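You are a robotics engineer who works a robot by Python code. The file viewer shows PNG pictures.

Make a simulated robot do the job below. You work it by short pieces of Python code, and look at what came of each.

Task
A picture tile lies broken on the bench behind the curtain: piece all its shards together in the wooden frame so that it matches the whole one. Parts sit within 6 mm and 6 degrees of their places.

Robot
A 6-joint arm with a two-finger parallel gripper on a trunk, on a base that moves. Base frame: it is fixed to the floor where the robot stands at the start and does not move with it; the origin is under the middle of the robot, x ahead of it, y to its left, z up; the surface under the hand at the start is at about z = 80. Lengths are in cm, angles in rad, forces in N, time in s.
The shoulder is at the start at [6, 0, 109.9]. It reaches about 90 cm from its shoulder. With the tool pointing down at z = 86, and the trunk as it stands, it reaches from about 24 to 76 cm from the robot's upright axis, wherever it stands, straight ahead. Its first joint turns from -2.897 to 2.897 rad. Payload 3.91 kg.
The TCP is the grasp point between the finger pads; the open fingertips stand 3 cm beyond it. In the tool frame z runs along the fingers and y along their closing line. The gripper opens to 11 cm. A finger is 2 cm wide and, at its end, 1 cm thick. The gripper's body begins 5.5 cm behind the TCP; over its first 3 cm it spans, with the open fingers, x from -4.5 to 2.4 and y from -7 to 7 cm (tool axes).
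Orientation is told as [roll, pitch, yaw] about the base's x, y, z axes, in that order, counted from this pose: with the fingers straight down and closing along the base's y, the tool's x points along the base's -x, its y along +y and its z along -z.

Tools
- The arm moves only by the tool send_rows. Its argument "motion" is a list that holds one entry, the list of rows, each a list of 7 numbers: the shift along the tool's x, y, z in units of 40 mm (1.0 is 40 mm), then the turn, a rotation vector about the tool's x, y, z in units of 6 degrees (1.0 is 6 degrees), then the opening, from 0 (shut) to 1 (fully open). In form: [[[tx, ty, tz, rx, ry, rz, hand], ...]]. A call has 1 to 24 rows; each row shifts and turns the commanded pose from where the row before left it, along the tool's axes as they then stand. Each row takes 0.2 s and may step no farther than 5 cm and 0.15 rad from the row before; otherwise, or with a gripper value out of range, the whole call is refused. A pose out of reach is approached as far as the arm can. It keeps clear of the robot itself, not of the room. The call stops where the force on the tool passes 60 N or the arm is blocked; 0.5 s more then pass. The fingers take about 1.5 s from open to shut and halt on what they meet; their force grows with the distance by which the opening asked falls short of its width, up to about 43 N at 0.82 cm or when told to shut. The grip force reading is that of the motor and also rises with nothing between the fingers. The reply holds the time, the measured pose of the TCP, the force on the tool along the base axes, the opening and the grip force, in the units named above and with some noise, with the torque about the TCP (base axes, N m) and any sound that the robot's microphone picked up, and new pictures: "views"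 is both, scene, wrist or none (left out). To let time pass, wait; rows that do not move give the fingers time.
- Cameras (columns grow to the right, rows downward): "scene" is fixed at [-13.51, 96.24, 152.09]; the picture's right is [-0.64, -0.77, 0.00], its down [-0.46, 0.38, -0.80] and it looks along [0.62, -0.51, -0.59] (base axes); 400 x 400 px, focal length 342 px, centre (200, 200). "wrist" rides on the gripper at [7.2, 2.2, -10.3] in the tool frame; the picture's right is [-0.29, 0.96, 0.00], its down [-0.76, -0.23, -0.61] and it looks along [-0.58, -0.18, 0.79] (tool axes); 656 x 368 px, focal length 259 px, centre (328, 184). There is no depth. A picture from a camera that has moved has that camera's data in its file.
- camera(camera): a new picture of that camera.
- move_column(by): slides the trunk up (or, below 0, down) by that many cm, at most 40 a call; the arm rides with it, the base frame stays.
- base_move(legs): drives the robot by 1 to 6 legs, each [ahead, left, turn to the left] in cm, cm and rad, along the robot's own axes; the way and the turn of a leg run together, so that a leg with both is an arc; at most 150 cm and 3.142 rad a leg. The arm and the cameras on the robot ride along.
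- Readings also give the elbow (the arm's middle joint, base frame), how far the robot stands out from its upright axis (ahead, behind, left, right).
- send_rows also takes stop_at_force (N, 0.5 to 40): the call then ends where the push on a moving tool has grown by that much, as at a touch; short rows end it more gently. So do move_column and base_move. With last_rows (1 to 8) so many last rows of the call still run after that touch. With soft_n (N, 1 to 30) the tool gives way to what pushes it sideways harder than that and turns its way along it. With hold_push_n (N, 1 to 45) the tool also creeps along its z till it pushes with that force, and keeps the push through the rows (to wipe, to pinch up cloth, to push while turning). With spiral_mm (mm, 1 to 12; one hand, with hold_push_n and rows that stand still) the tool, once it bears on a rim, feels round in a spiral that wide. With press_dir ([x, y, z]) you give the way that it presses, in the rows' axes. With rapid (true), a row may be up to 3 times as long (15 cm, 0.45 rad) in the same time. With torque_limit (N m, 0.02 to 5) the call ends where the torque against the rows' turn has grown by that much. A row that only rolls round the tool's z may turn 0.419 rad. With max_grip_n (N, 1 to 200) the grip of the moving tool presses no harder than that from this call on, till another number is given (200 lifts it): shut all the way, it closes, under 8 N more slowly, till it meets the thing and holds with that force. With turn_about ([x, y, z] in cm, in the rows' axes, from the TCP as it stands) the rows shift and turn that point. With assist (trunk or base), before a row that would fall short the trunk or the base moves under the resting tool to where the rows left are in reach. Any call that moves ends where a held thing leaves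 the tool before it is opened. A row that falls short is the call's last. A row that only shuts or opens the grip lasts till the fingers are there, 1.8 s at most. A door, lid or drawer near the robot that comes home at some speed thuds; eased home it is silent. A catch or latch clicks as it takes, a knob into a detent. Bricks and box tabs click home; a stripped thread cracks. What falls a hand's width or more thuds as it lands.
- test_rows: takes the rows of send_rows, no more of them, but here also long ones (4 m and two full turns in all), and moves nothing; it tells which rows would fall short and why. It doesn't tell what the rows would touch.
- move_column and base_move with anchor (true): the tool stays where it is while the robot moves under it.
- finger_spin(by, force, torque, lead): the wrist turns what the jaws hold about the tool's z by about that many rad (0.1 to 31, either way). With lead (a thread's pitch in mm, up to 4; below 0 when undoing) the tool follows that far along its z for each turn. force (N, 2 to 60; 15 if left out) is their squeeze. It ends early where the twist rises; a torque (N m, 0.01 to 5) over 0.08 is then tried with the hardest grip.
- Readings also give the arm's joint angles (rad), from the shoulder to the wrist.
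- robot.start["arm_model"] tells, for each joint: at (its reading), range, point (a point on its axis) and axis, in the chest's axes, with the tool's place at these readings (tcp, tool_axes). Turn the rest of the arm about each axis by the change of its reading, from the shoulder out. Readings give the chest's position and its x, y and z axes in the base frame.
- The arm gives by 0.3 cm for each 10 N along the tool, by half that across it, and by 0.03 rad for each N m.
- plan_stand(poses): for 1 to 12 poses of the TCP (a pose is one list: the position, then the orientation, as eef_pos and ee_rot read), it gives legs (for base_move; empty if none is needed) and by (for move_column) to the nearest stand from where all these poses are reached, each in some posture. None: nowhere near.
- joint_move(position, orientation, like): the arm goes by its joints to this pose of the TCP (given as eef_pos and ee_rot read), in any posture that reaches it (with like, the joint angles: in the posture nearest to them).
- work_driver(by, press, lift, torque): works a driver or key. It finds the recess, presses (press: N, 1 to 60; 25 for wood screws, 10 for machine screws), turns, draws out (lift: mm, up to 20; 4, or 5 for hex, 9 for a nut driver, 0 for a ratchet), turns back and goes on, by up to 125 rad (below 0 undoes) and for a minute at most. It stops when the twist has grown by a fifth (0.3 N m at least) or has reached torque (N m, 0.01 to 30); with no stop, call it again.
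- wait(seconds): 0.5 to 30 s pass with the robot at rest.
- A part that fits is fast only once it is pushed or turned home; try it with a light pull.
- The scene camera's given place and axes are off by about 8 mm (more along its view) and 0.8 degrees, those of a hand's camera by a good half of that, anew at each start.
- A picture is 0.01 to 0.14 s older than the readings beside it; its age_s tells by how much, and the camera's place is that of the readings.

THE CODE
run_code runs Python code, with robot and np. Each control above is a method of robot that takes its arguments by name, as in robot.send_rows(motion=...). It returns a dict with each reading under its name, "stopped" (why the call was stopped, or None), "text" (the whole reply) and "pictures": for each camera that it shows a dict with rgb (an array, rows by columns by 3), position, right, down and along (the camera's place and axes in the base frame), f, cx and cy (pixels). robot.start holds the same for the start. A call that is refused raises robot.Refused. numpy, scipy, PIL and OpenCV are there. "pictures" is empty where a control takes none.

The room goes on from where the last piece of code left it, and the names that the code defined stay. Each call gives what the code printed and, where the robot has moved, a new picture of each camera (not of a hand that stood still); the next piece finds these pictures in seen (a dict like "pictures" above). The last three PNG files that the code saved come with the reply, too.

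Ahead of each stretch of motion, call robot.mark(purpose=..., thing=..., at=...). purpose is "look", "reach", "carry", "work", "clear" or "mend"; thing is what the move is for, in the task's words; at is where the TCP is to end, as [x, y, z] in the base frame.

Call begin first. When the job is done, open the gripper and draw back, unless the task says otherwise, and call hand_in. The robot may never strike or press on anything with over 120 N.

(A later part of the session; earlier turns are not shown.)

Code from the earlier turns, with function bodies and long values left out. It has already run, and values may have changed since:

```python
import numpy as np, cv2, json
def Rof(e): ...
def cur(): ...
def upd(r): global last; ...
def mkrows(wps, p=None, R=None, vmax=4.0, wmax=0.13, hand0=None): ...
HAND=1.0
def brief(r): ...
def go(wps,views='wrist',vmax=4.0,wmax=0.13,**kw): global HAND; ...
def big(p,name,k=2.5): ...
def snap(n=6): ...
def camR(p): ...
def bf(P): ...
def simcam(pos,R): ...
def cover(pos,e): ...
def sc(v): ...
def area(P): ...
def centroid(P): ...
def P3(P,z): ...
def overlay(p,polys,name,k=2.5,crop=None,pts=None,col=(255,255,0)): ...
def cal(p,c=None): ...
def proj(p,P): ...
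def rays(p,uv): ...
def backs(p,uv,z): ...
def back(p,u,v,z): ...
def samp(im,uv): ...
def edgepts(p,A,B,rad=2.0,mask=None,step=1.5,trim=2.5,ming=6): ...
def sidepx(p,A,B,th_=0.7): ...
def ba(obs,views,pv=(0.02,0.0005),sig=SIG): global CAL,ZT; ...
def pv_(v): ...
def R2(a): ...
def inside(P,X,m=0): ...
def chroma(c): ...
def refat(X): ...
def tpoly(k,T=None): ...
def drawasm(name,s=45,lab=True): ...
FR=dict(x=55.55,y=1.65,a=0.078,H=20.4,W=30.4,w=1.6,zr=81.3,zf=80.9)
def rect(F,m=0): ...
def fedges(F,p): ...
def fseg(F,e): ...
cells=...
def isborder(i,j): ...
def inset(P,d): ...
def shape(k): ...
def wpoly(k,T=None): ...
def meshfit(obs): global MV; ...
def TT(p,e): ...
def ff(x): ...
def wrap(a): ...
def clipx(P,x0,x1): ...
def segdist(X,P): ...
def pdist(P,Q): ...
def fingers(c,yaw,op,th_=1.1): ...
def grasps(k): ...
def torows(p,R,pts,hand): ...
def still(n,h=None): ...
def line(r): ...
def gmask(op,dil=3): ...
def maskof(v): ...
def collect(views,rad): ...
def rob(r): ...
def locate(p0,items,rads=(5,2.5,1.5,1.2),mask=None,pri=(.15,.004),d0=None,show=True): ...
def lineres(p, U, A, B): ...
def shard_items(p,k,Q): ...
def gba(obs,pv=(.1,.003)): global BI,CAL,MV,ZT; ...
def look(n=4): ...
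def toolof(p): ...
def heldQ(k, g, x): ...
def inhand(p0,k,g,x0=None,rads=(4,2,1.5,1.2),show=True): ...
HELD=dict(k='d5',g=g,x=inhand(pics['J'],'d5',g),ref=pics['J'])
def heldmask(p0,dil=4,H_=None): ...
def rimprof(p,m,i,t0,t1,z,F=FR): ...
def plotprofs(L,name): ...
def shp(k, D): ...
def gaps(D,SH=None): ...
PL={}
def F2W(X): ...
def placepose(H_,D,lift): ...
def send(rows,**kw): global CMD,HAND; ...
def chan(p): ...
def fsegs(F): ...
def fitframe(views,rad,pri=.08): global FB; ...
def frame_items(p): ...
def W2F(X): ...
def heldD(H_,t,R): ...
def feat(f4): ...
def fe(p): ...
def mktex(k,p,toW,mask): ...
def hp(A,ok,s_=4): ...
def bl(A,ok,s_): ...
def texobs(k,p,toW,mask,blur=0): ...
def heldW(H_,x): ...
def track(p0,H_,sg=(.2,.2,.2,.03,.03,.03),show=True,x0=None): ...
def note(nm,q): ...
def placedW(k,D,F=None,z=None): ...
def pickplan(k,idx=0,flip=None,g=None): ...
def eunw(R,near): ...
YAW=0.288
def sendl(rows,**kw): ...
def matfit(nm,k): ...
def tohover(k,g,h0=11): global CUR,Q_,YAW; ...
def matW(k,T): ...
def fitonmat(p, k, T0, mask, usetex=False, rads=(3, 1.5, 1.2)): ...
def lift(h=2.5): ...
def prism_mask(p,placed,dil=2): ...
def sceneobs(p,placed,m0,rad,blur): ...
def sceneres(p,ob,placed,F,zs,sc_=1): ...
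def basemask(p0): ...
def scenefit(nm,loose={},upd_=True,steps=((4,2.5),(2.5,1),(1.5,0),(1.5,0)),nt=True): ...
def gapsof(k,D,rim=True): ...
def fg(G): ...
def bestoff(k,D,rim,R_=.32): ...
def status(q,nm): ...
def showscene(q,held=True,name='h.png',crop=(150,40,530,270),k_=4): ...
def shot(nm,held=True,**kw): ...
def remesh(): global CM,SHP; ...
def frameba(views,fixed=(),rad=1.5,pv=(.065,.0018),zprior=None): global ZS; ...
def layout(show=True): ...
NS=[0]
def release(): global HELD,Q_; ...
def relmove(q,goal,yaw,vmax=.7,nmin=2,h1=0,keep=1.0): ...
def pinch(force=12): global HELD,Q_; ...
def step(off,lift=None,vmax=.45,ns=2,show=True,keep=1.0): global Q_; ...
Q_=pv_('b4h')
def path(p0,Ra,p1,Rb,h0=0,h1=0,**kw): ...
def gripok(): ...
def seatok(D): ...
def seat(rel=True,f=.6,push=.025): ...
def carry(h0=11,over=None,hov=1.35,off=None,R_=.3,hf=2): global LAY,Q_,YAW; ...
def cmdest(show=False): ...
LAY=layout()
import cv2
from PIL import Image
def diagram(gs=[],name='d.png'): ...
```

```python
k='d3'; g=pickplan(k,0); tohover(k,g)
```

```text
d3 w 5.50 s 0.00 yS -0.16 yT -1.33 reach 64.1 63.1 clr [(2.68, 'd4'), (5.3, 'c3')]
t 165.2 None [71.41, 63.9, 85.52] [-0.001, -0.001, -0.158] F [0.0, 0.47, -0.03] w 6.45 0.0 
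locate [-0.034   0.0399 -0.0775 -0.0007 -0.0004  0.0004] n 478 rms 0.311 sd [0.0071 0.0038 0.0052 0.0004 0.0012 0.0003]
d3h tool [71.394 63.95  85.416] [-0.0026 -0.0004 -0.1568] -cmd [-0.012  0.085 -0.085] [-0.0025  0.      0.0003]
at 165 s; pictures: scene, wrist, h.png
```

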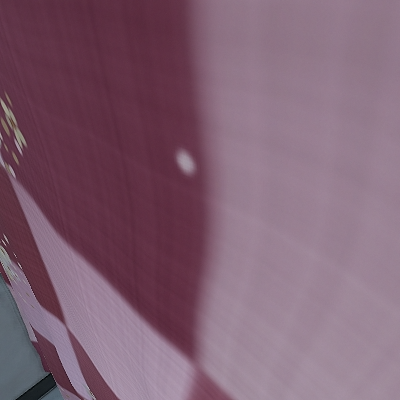

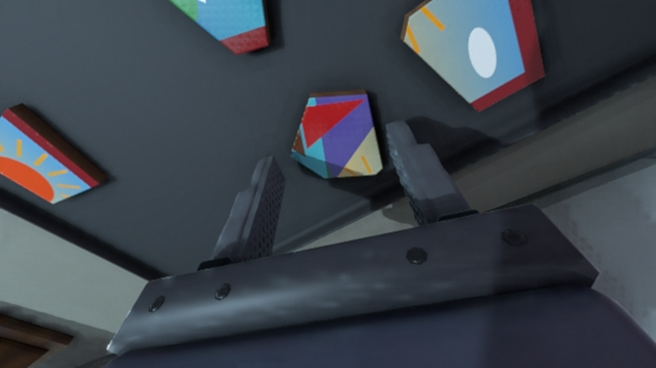

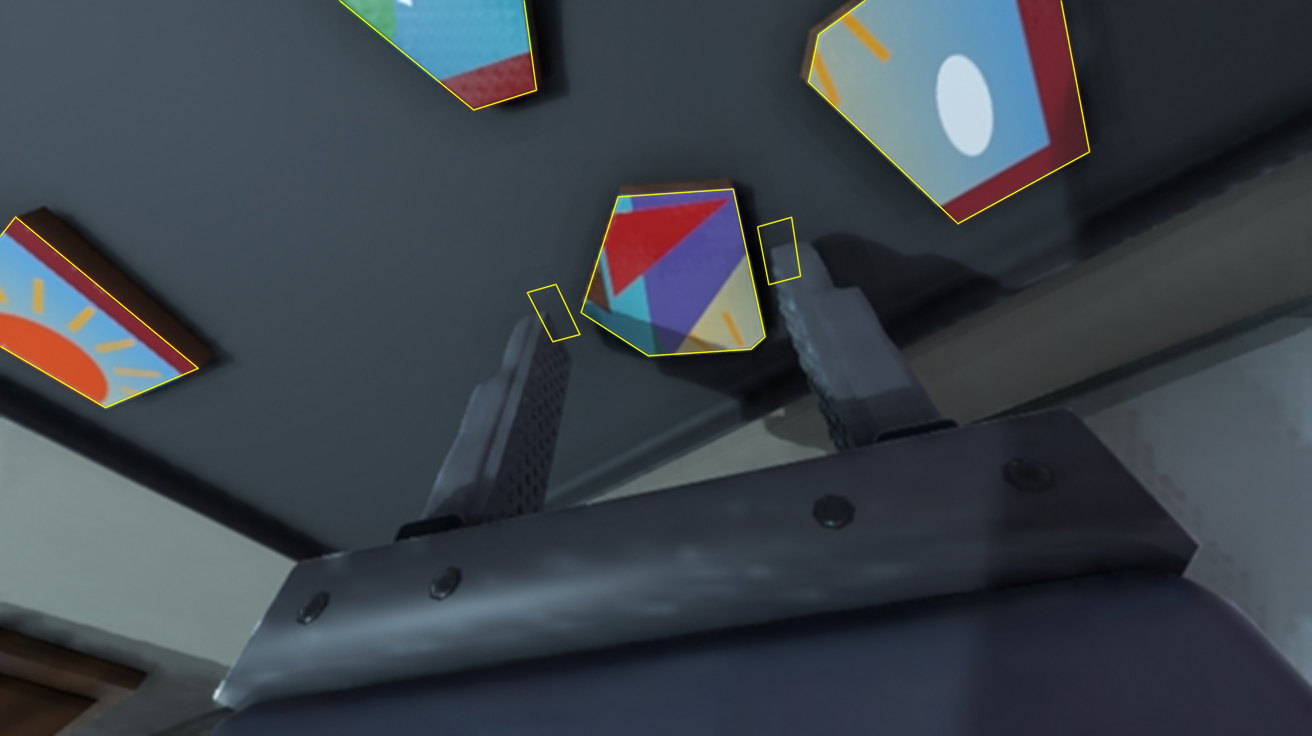

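```python
pinch()
if gripok(): carry()
```

```text
on mat shift [-0.     0.004 -0.001] rms 0.17
t 167.6 None [71.41, 63.71, 83.75] [-0.001, 0.001, -0.158] F [-0.04, 0.29, 0.23] w 5.42 7.3 
locate [ 0.0213  0.0936 -0.0312 -0.0014  0.0005  0.0009] n 354 rms 0.303 sd [0.0057 0.0037 0.0058 0.0004 0.0014 0.0003]
d3g tool [71.437 63.794 83.664] [-0.003   0.0011 -0.157 ] -cmd [ 0.001 -0.02  -0.152] [-0.0025  0.0013  0.0012]
miss [ 0.008 -0.059 -0.133]
on mat shift [-0.017 -0.116 -0.002] rms 0.33
held [-0.013 -0.052 -2.557  0.003 -0.001 -0.003] depth 0.44 w model 5.5
track [-0.015  0.007  0.022 -0.001  0.003 -0.001] n 103 rms 0.32 sd [0.015 0.006 0.025 0.006 0.005 0.003]
CHECK GRIP
at 168 s; pictures: scene, wrist, h.png
```

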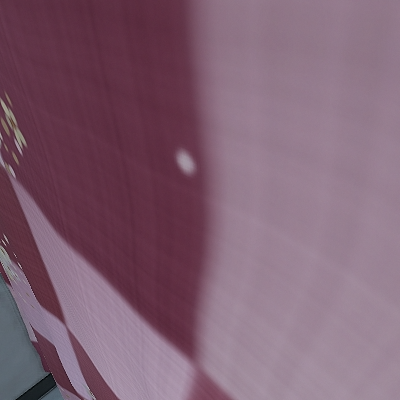

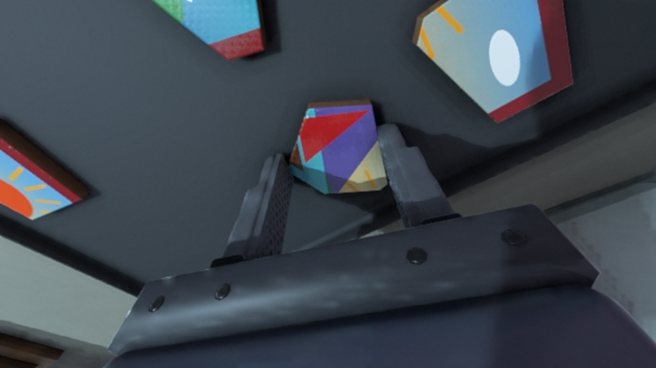

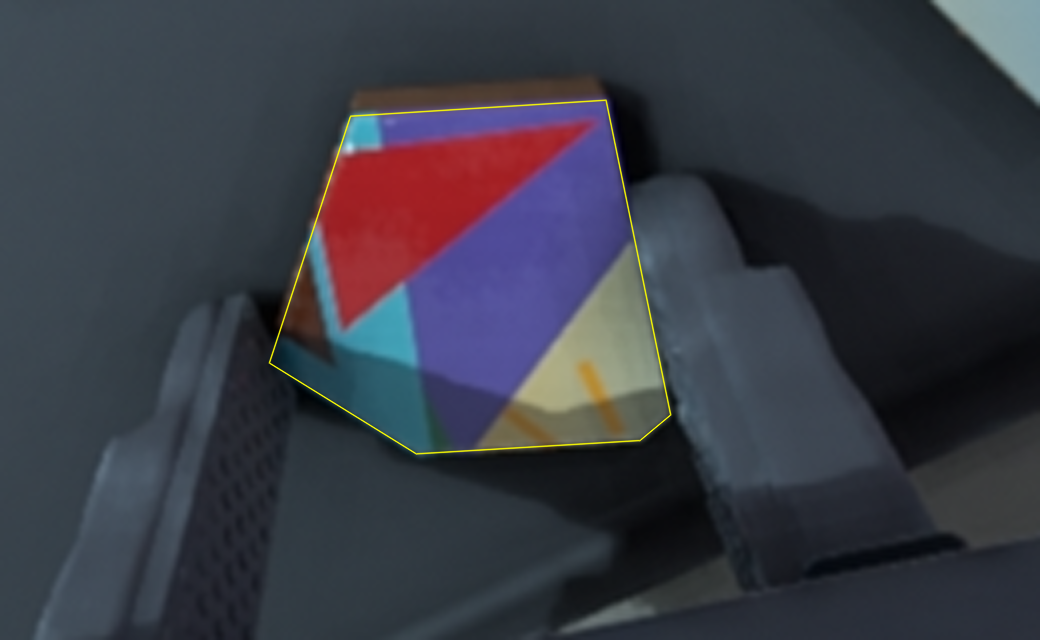

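```python
carry()
```

```text
open joints min 0.016 med 0.058; border [0.08, 9.0, 0.11, 0.15]
target [ 0.007  0.04  -0.009] {'a3': [0.02, 0.04], 'd1': [0.09, 0.11]} inside [-0.24 -0.18  0.  ] 0.28 over rim [-0.24 -0.18  0.  ] 0.28 False
t 172.5 None [56.49, 0.34, 85.81] [-0.002, 0.003, -1.329] F [-0.05, -0.02, -0.13] w 5.42 7.5 
scene [ 0.0619  0.0737 -0.0753 -0.0011 -0.0011  0.0002] n 189 136 rms 0.29 sd [0.016 0.012 0.011] moved {}
d3a tool [56.631  0.448 85.66 ] [-0.0011  0.0018 -1.3285] -cmd [ 0.027  0.098 -0.21 ] [0.0013 0.0015 0.0052]
slip [-0.009  0.004  0.016 -0.002  0.003 -0.001] 
  D [-0.406 -0.244 -0.003] err [-0.413 -0.284  0.006] under 1.14..1.15 tips over tops [0.7  0.71] gaps {'a3': [0.44, 0.51], 'd1': [0.4, 0.42]}
at 172 s; pictures: scene, wrist, h.png
```

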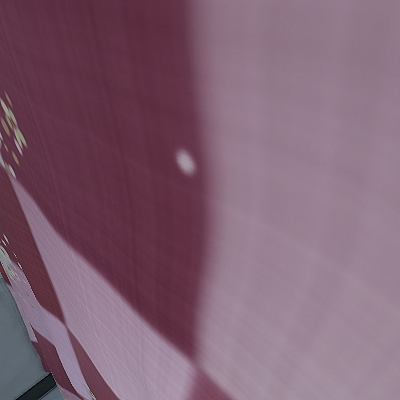

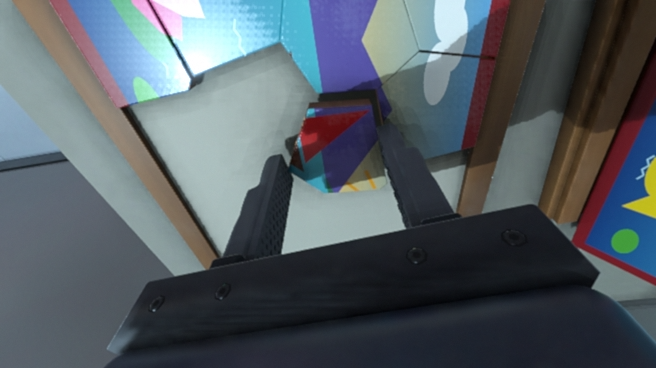

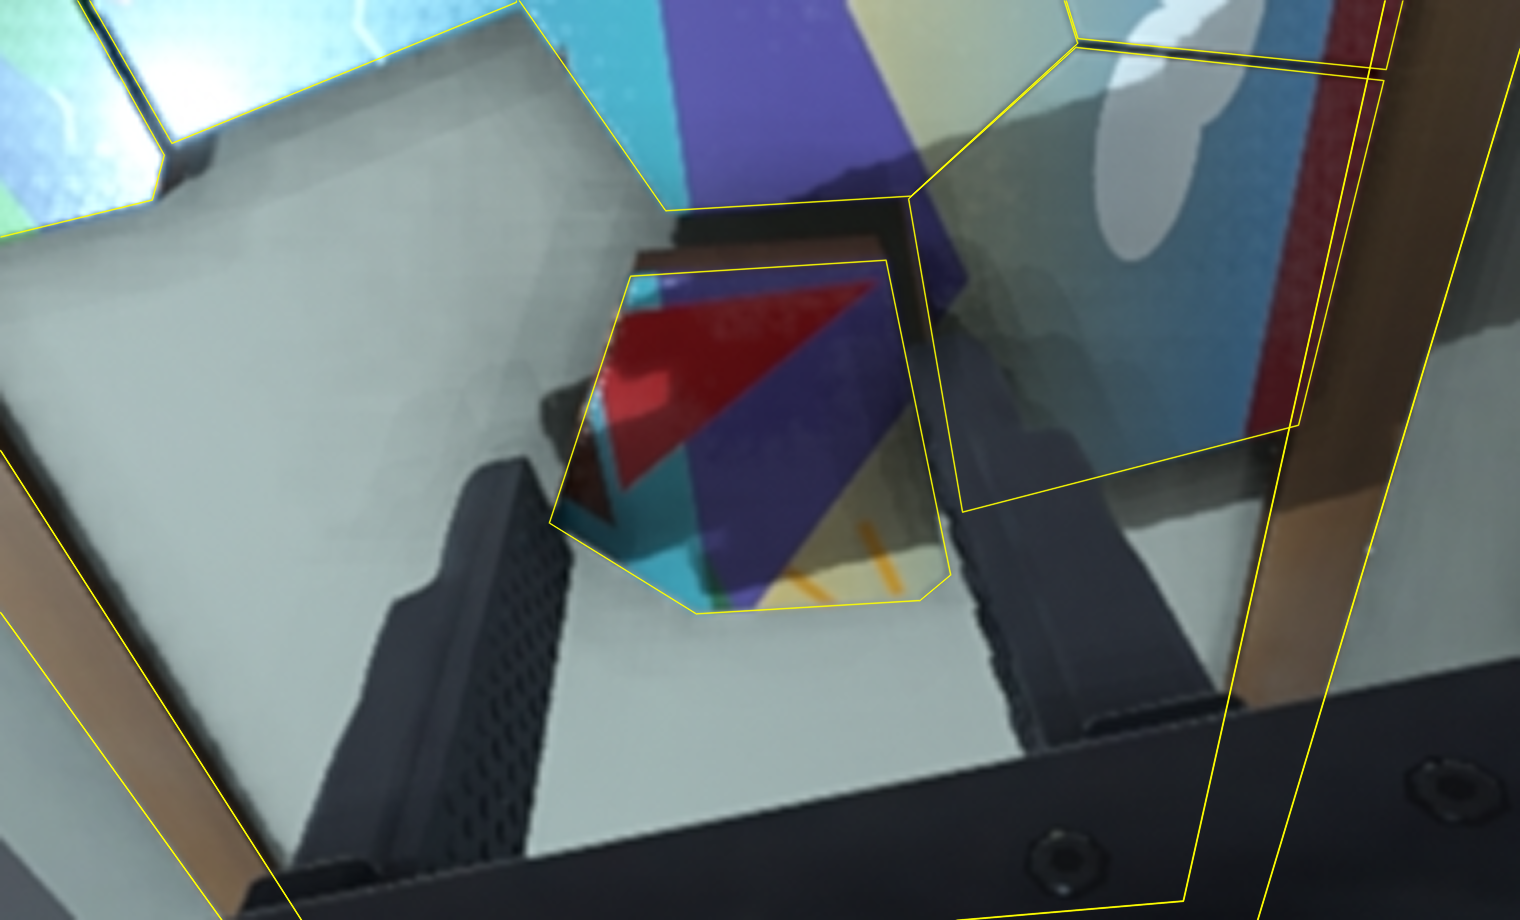

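```python
seat()
```

```text
move [ 0.25   0.203 -0.493] -0.0055
t 173.5 None [56.62, 0.73, 85.13] [0.002, -0.003, -1.339] F [0.08, 0.27, -0.67] w 5.42 7.8 
scene [ 0.0917 -0.0194  0.0481 -0.0005 -0.0007  0.0014] n 187 163 rms 0.29 sd [0.014 0.012 0.01 ] moved {}
d3s19 tool [56.804  0.736 85.196] [ 0.0031 -0.0037 -1.3376] -cmd [-0.057  0.128 -0.073] [-0.0029 -0.0038  0.0016]
miss [-0.077  0.085  0.029]
slip [-0.01   0.004  0.014 -0.002  0.004 -0.001] 
  D [-0.193  0.01  -0.012] err [-0.201 -0.03  -0.003] under 0.66..0.71 tips over tops [0.25 0.23] gaps {'a3': [0.21, 0.23], 'd1': [0.14, 0.13]}
move [ 0.228  0.054 -0.049] 0.0035
t 174.6 None [56.95, 0.62, 85.25] [0.002, -0.003, -1.339] F [0.05, -0.14, -0.38] w 5.42 7.4 
scene [ 0.0076  0.051   0.0823 -0.0009 -0.0018  0.0006] n 192 159 rms 0.3 sd [0.014 0.012 0.011] moved {}
d3s20 tool [57.002  0.699 85.3  ] [ 0.0034 -0.0035 -1.3377] -cmd [-0.082  0.033  0.077] [-0.0025 -0.0039 -0.0019]
miss [-0.031 -0.091  0.153]
slip [-0.011  0.005  0.016 -0.004  0.003 -0.002] 
  D [ 0.001 -0.043 -0.012] err [-0.006 -0.083 -0.004] under 0.77..0.82 tips over tops [0.35 0.33] gaps {'a3': [0.02, 0.05], 'd1': [0.18, 0.16]}
move [ 0.031  0.091 -0.153] 0.0036
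t 175.7 None [56.9, 0.78, 85.16] [0.002, -0.003, -1.339] F [0.01, 0.32, 0.06] w 5.42 7.6 
scene [ 0.0056 -0.0125 -0.0192 -0.0007 -0.0021  0.0004] n 184 169 rms 0.31 sd [0.015 0.011 0.011] moved {'a3': [0.038, 0.001, -0.005]}
d3s21 tool [57.053  0.804 85.077] [ 0.0038 -0.0045 -1.3371] -cmd [-0.053  0.039  0.006] [-0.0034 -0.0045 -0.0049]
miss [ 0.021  0.014 -0.07 ]
slip [-0.008  0.004  0.012 -0.003  0.003 -0.002] 
  D [ 0.063  0.055 -0.012] err [ 0.056  0.015 -0.003] under 0.54..0.60 tips over tops [0.13 0.11] gaps {'a3': [-0.03, 0.02], 'd1': [0.07, 0.06]}
t 176.5 None [56.9, 0.78, 85.17] [0.001, -0.004, -1.331] F [0.0, -0.04, 0.08] w 6.22 0.1 
scene [ 0.1081  0.0002 -0.0029 -0.0002 -0.0023  0.0011] n 172 270 rms 0.3 sd [0.014 0.011 0.01 ] moved {}
d3r tool [57.055  0.807 85.083] [ 0.0033 -0.0038 -1.3285] -cmd [-0.049  0.035  0.01 ] [-0.0027 -0.0037  0.0037]
track [-0.005 -0.002  0.012  0.006  0.003  0.002] n 105 rms 0.35 sd [0.019 0.008 0.031 0.01  0.006 0.004]
d3 D [ 0.052  0.048 -0.015] drift [-0.011 -0.007 -0.003] top height [ 0.02 -0.01 -0.    0.02  0.02  0.04] gaps {'a3': [-0.01, 0.03], 'd1': [0.08, 0.06]}
at 177 s; pictures: scene, wrist, h.png
```

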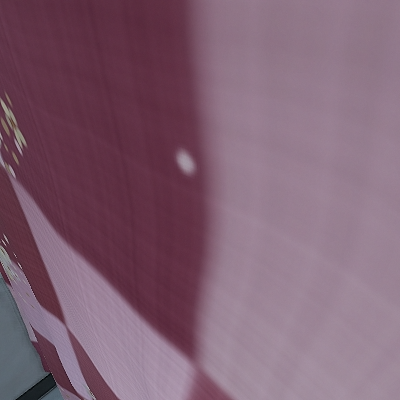

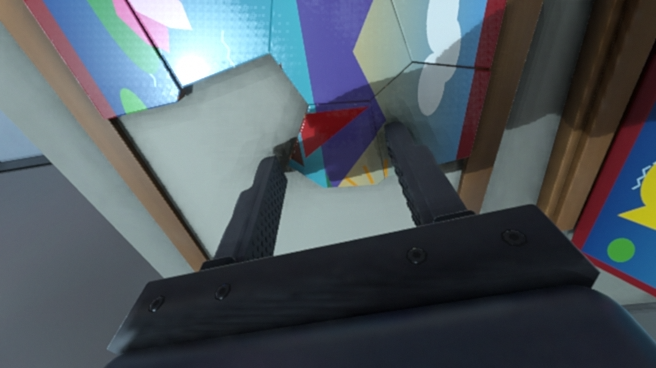

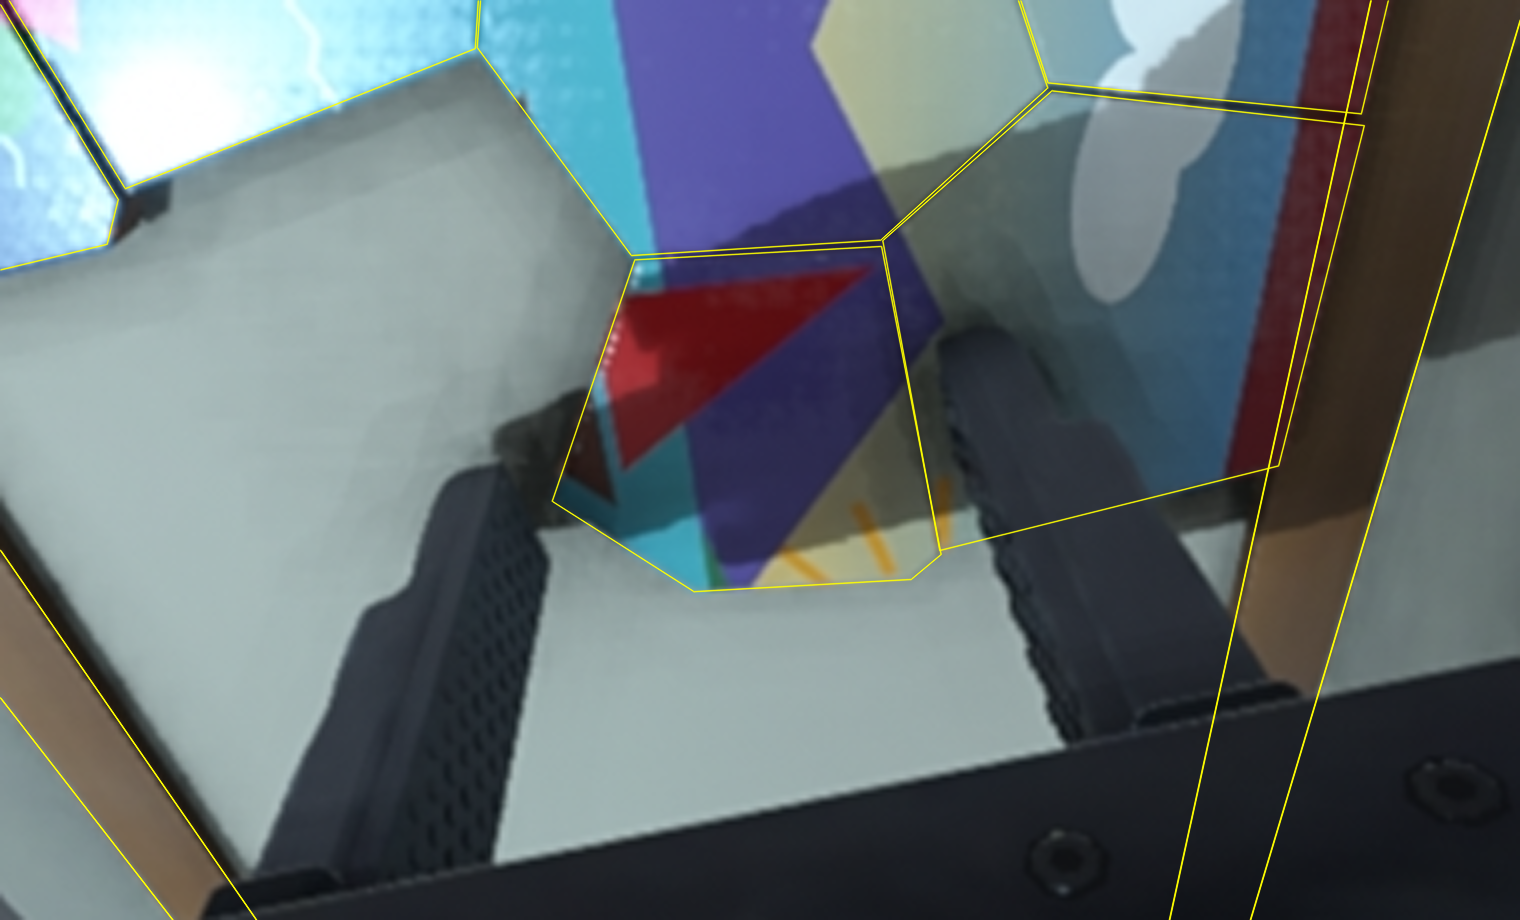

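```python
k='c4'; g=pickplan(k,1); tohover(k,g)
```

```text
c4 w 5.93 s -0.35 yS -2.02 yT 0.28 reach 55.8 58.9 clr [(3.0, 'c3'), (3.18, 'd4')]
t 181.5 None [59.37, 70.51, 85.43] [0.0, -0.003, -2.024] F [0.08, 0.15, -0.05] w 6.82 0.0 
locate [ 0.1042 -0.0012  0.0129 -0.0001 -0.001   0.0001] n 362 rms 0.319 sd [0.0045 0.0091 0.01   0.0015 0.0006 0.0004]
c4h tool [59.54  70.553 85.474] [ 0.0008 -0.0027 -2.0233] -cmd [ 0.157 -0.039 -0.021] [-0.0026  0.0004  0.0014]
at 182 s; pictures: scene, wrist, h.png
```

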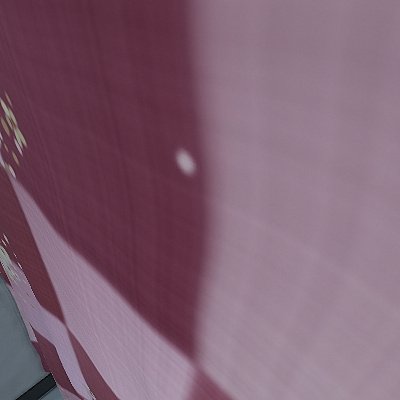

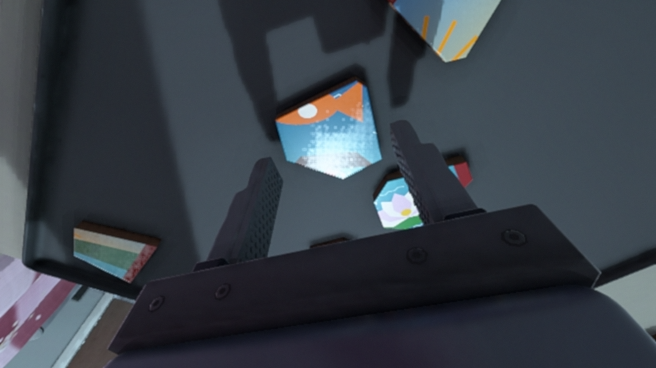

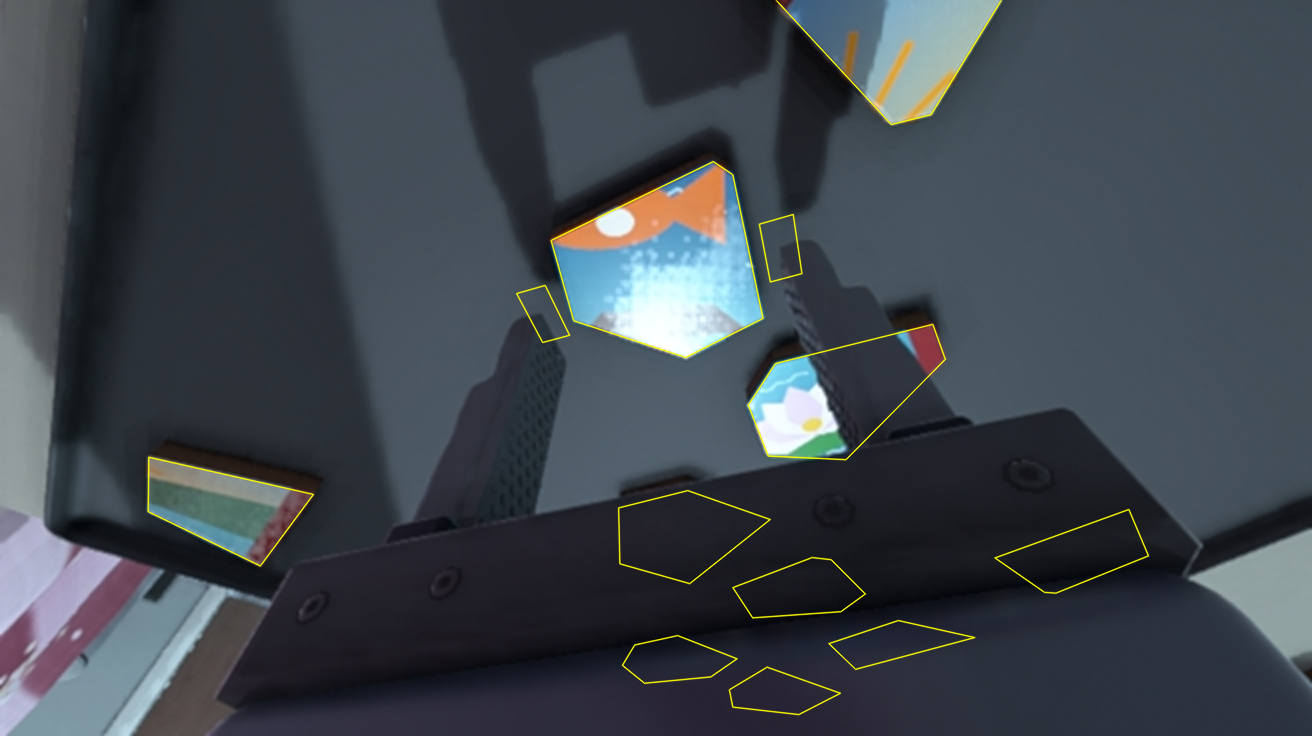

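```python
pinch()
if gripok(): carry()
```

```text
on mat shift [-0.009 -0.005 -0.001] rms 0.27
t 183.7 None [59.19, 70.67, 83.81] [0.0, -0.005, -2.025] F [-0.03, -0.04, 0.09] w 5.9 10.3 
locate [-0.0087 -0.0185 -0.0735  0.     -0.0003  0.0007] n 226 rms 0.202 sd [0.0087 0.0142 0.02   0.0016 0.001  0.0006]
c4g tool [59.324 70.709 83.7  ] [ 0.0008 -0.0058 -2.0223] -cmd [ 0.063  0.052 -0.093] [-0.0054  0.0018  0.0044]
miss [ 0.005  0.079 -0.096]
on mat shift [-0.078  0.058  0.002] rms 0.35
held [ 0.041 -0.067 -2.594 -0.001  0.006 -0.001] depth 0.41 w model 5.93
track [-0.032  0.008  0.064  0.001 -0.001  0.001] n 59 rms 0.36 sd [0.026 0.008 0.049 0.008 0.007 0.004]
open joints min 0.025 med 0.060; border [0.07, 9.0, 0.12, 0.15]
target [ 0.09   0.011 -0.006] {'d3': [0.04, 0.07], 'd1': [0.09, 0.09], 'd2': [0.08, 0.06], 'b5': [0.05, 0.06]} inside [-0.02 -0.03  0.  ] 0.04 over rim [-0.02 -0.03  0.  ] 0.04 False
t 188.5 None [52.89, 2.72, 86.0] [0.001, 0.002, 0.269] F [-0.02, 0.08, -0.58] w 5.9 10.2 
scene [ 0.0164  0.0914 -0.0022  0.0004 -0.0005  0.0007] n 299 508 rms 0.43 sd [0.008 0.013 0.006] moved {'d5': [0.03, 0.015, 0.0], 'd1': [0.005, 0.025, 0.001], 'b5': [0.007, -0.03, -0.001]}
c4a tool [52.883  2.88  85.976] [0.0009 0.0005 0.2703] -cmd [-0.042  0.026  0.069] [ 0.0007  0.0008 -0.0036]
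slip [ 0.024  0.014  0.017  0.009 -0.006  0.003] 
  D [-0.133  0.008 -0.01 ] err [-0.224 -0.003 -0.003] under 1.41..1.45 tips over tops [1.02 1.02] gaps {'d3': [0.23, 0.25], 'd1': [0.31, 0.3], 'd2': [0.05, -0.0], 'b5': [-0.15, -0.14]}
at 189 s; pictures: scene, wrist, h.png
```

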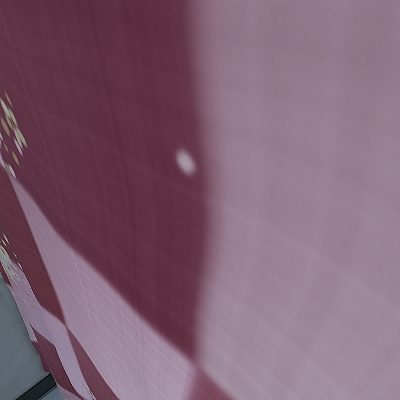

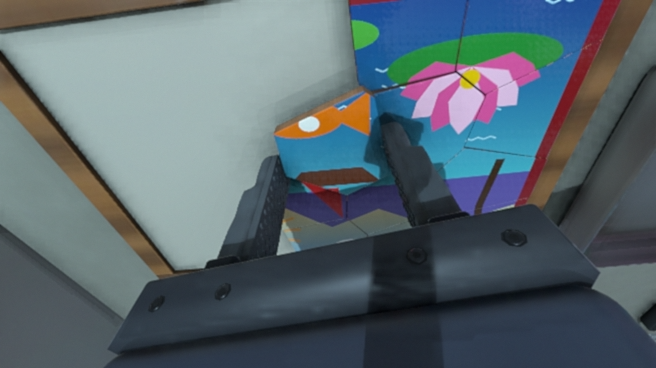

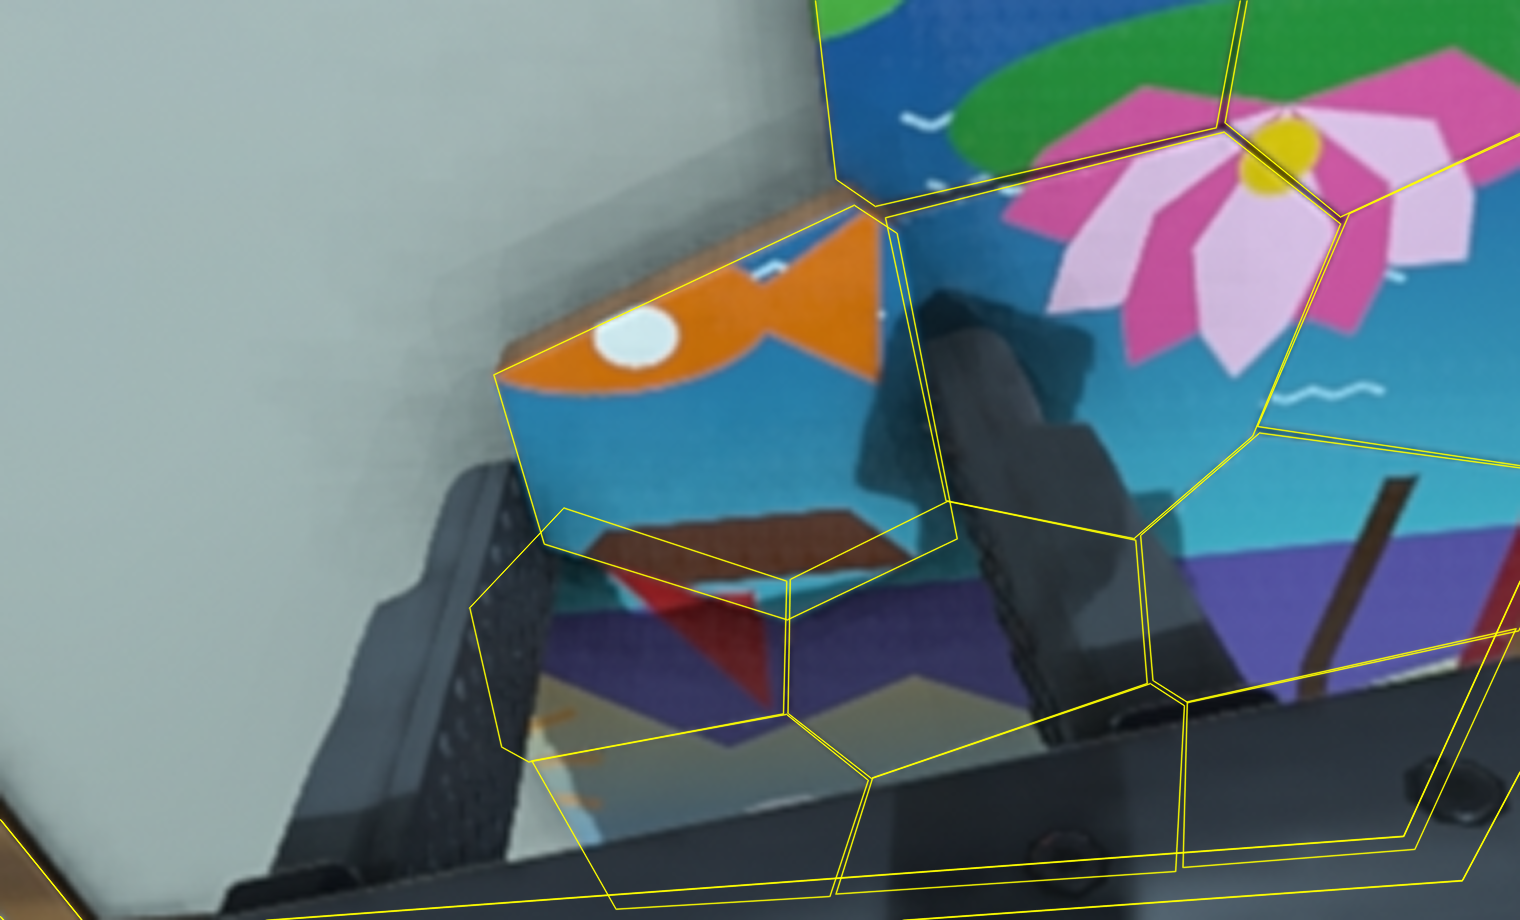

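```python
def sep(P,Q):
    # signed distance between convex polygons (negative: overlap)
    best=-9
    for A,B in((P,Q),(Q,P)):
        E=np.roll(A,-1,0)-A; N=np.c_[E[:,1],-E[:,0]]/np.linalg.norm(E,axis=1)[:,None]
        best=max(best,(((B[None]-A[:,None])*N[:,None]).sum(2)).min(1).max())
    return best
def clr(k,D,rim=False):
    P=shp(k,D); out={o:sep(P,shp(o,PL[o])) for o in PL if o!=k}
    if rim: out['rim']=min(FR['H']/2-np.abs(P[:,0]).max(),FR['W']/2-np.abs(P[:,1]).max())
    return out
k='c4'; LAY=layout()
print(LAY[k],fg(gapsof(k,LAY[k])))
xs=np.arange(0.1,-1.01,-.1); ys=np.arange(0.1,-1.41,-.1)
print('     ',' '.join('%5.1f'%y for y in ys))
for x in xs: print('%5.1f'%x,' '.join('%5.2f'%min(clr(k,LAY[k]+[x,y,0]).values()) for y in ys))
```

```text
open joints min 0.016 med 0.059; border [0.07, 9.0, 0.11, 0.15]
[ 0.09439232  0.00117887 -0.00656959] {'d3': [0.02, 0.06], 'd1': [0.11, 0.11], 'd2': [0.09, 0.06], 'b5': [0.03, 0.04]}
        0.1   0.0  -0.1  -0.2  -0.3  -0.4  -0.5  -0.6  -0.7  -0.8  -0.9  -1.0  -1.1  -1.2  -1.3  -1.4
  0.1 -0.03 -0.06 -0.11 -0.16 -0.21 -0.25 -0.30 -0.35 -0.40 -0.44 -0.49 -0.54 -0.59 -0.63 -0.68 -0.73
  0.0 -0.04  0.02 -0.02 -0.07 -0.12 -0.17 -0.21 -0.26 -0.31 -0.35 -0.40 -0.45 -0.50 -0.54 -0.59 -0.64
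 -0.1 -0.11 -0.04  0.02  0.02 -0.03 -0.08 -0.12 -0.17 -0.22 -0.27 -0.31 -0.36 -0.41 -0.46 -0.50 -0.55
 -0.2 -0.18 -0.12 -0.06  0.00  0.06  0.01 -0.04 -0.08 -0.13 -0.18 -0.23 -0.27 -0.32 -0.37 -0.42 -0.46
 -0.3 -0.26 -0.20 -0.14 -0.07 -0.01  0.05  0.05  0.00 -0.04 -0.09 -0.14 -0.19 -0.23 -0.28 -0.33 -0.38
 -0.4 -0.34 -0.28 -0.22 -0.15 -0.09 -0.03  0.04  0.09  0.04 -0.00 -0.05 -0.10 -0.15 -0.19 -0.24 -0.29
 -0.5 -0.42 -0.36 -0.29 -0.23 -0.17 -0.10 -0.04  0.03  0.13  0.09  0.04 -0.01 -0.06 -0.10 -0.15 -0.20
 -0.6 -0.50 -0.43 -0.37 -0.31 -0.24 -0.18 -0.09  0.01  0.11  0.17  0.13  0.08  0.03 -0.02 -0.06 -0.11
 -0.7 -0.57 -0.51 -0.45 -0.39 -0.30 -0.20 -0.11 -0.01  0.09  0.19  0.21  0.17  0.12  0.07  0.02 -0.02
 -0.8 -0.65 -0.59 -0.52 -0.42 -0.32 -0.22 -0.12 -0.03  0.07  0.17  0.27  0.25  0.21  0.16  0.11  0.06
 -0.9 -0.73 -0.63 -0.54 -0.44 -0.34 -0.24 -0.14 -0.05  0.05  0.15  0.25  0.34  0.30  0.25  0.20  0.15
 -1.0 -0.75 -0.65 -0.56 -0.46 -0.36 -0.26 -0.16 -0.06  0.03  0.13  0.23  0.33  0.38  0.34  0.29  0.24
at 189 s; pictures: none, as the robot has not moved
```

```python
def step(off,lift=None,vmax=.45,ns=2,show=True,keep=1.0,h1=0):
    global Q_
    k=HELD['k']; lift=3+HELD['x'][2]+.2 if lift is None else lift
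    goal,yT=placepose(HELD,LAY[k]+np.array(off),lift); yT=YAW+wrap(yT-YAW); print('move',(goal-Q_['tool'][0]).round(3),round(yT-eunw(Q_['tool'][1],YAW)[2],4))
    r=send(relmove(Q_,goal,yT,vmax=vmax,keep=keep,h1=h1)+still(ns,0),max_grip_n=CUR['F']); line(r)
    NS[0]+=1; nm=k+'s%d'%NS[0]; Q_=shot(nm); print('miss',(Q_['tool'][0]-goal).round(3)); D_=status(Q_,nm); CUR['nm']=nm
    print('  clear',{o:round(float(v),2) for o,v in clr(k,D_,True).items() if v<.6})
    if show: showscene(Q_)
    return D_
goal,yT=placepose(HELD,LAY['c4']+[-.8,-.93,0],.6)
rows=np.array(relmove(Q_,goal,YAW+wrap(yT-YAW),vmax=.45,keep=.5,h1=.5)); print((np.cumsum(rows[:,:3],0)*4).round(2))
```

```text
[[ 0.12 -0.12  0.05]
 [ 0.35 -0.36  0.19]
 [ 0.56 -0.58  0.36]
 [ 0.73 -0.76  0.62]
 [ 0.76 -0.79  0.79]]
at 189 s; pictures: none, as the robot has not moved
```

```python
D=step([-.8,-.95,0],lift=.6,keep=.5,h1=.5)
```

```text
move [-0.491 -0.999 -0.826] 0.0033
t 190.0 None [52.58, 1.97, 85.16] [0.003, 0.001, 0.278] F [-0.08, 0.22, -0.43] w 5.9 10.7 
scene [-0.0904 -0.0625 -0.0127 -0.0009 -0.0005 -0.0002] n 313 587 rms 0.42 sd [0.006 0.011 0.005] moved {}
c4s22 tool [52.484  1.926 85.142] [0.0009 0.0002 0.2781] -cmd [0.068 0.054 0.025] [0.0009 0.0004 0.0009]
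miss [ 0.092  0.044 -0.009]
slip [ 0.03   0.01   0.006  0.005 -0.008  0.002] 
  D [-0.612 -0.911 -0.002] err [-0.706 -0.912  0.005] under 0.57..0.61 tips over tops [0.19 0.18] gaps {'d3': [0.2, 0.25], 'd1': [1.15, 1.16], 'd2': [0.84, 0.83], 'b5': [0.06, 0.08]}
  clear {'b5': 0.31, 'd3': 0.21}
at 190 s; pictures: scene, wrist, h.png
```

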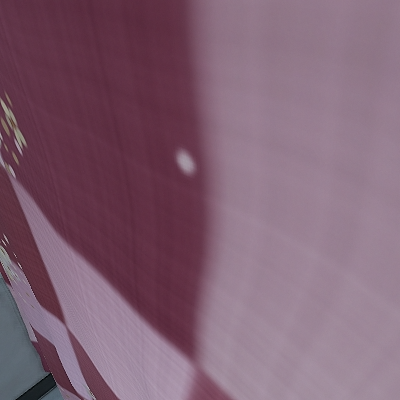

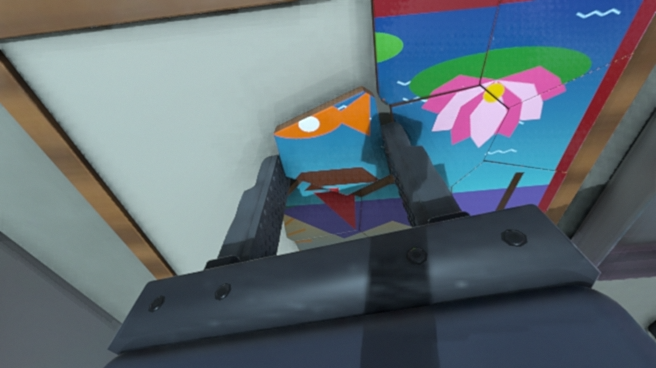

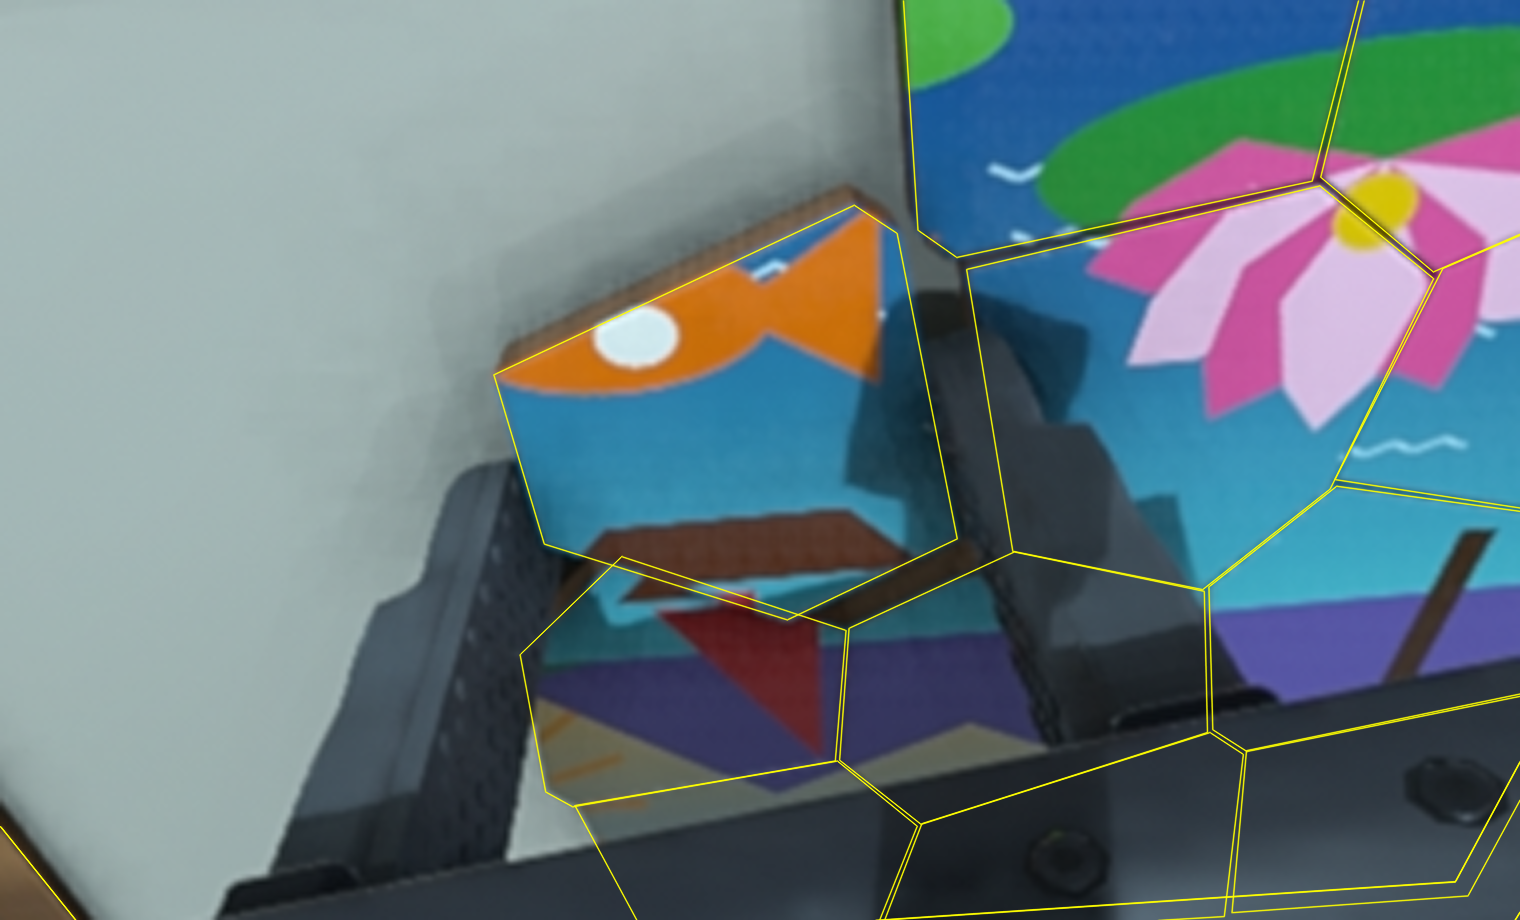

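```python
def slide(offs,lift,ns=2,show=True,dr=.22):
    global Q_
    k=HELD['k']; t,R=Q_['tool']; tc,Rc=cmdest(); ec=eunw(Rc,YAW); ea=eunw(R,YAW); W=[t]
    for o in offs:
        goal,yT=placepose(HELD,LAY[k]+np.array(o),lift); W.append(goal)
    W=np.array(W); yT=YAW+wrap(yT-YAW); dy=yT-ea[2] if abs(yT-ea[2])>.003 else 0
    s=np.r_[0,np.cumsum(np.linalg.norm(np.diff(W,axis=0),axis=1))]; n=max(2,int(np.ceil(s[-1]/dr))); w=np.ones(n); w[-1]=.6; u=np.cumsum(w)/w.sum()
    pts=[(np.array([np.interp(x*s[-1],s,W[:,j]) for j in range(3)])-(t-tc),Rof(ec+[0,0,dy*x])) for x in u]
    r=send(torows(tc,Rc,pts,HAND)+still(ns,0),max_grip_n=CUR['F']); line(r)
    NS[0]+=1; nm=k+'s%d'%NS[0]; Q_=shot(nm); print('miss',(Q_['tool'][0]-goal).round(3)); D_=status(Q_,nm); CUR['nm']=nm
    print('  clear',{o:round(float(v),2) for o,v in clr(k,D_,True).items() if v<.6})
    if show: showscene(Q_)
    return D_
D=slide([[-.36,-.64,0],[.02,.02,0]],.59); print(seatok(D))
```

```text
t 191.7 None [53.03, 2.73, 85.12] [0.003, 0.001, 0.278] F [0.29, -0.04, -0.69] w 5.9 10.2 
scene [ 0.0018 -0.0047 -0.0364 -0.0008 -0.0005  0.0012] n 256 523 rms 0.43 sd [0.007 0.011 0.006] moved {'d3': [0.025, -0.001, -0.001]}
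c4s23 tool [53.075  2.829 85.164] [0.0011 0.0007 0.279 ] -cmd [ 0.013 -0.033  0.043] [0.001  0.001  0.0063]
miss [-0.053 -0.089  0.023]
slip [ 0.026  0.01   0.009  0.004 -0.006  0.001] 
  D [ 0.051 -0.062 -0.001] err [-0.044 -0.063  0.005] under 0.59..0.64 tips over tops [0.21 0.2 ] gaps {'d3': [0.04, 0.1], 'd1': [0.19, 0.2], 'd2': [0.14, 0.12], 'b5': [0.04, 0.05]}
  clear {'d1': 0.19, 'd2': 0.12, 'b5': 0.04, 'd3': 0.05}
False
at 192 s; pictures: scene, wrist, h.png
```

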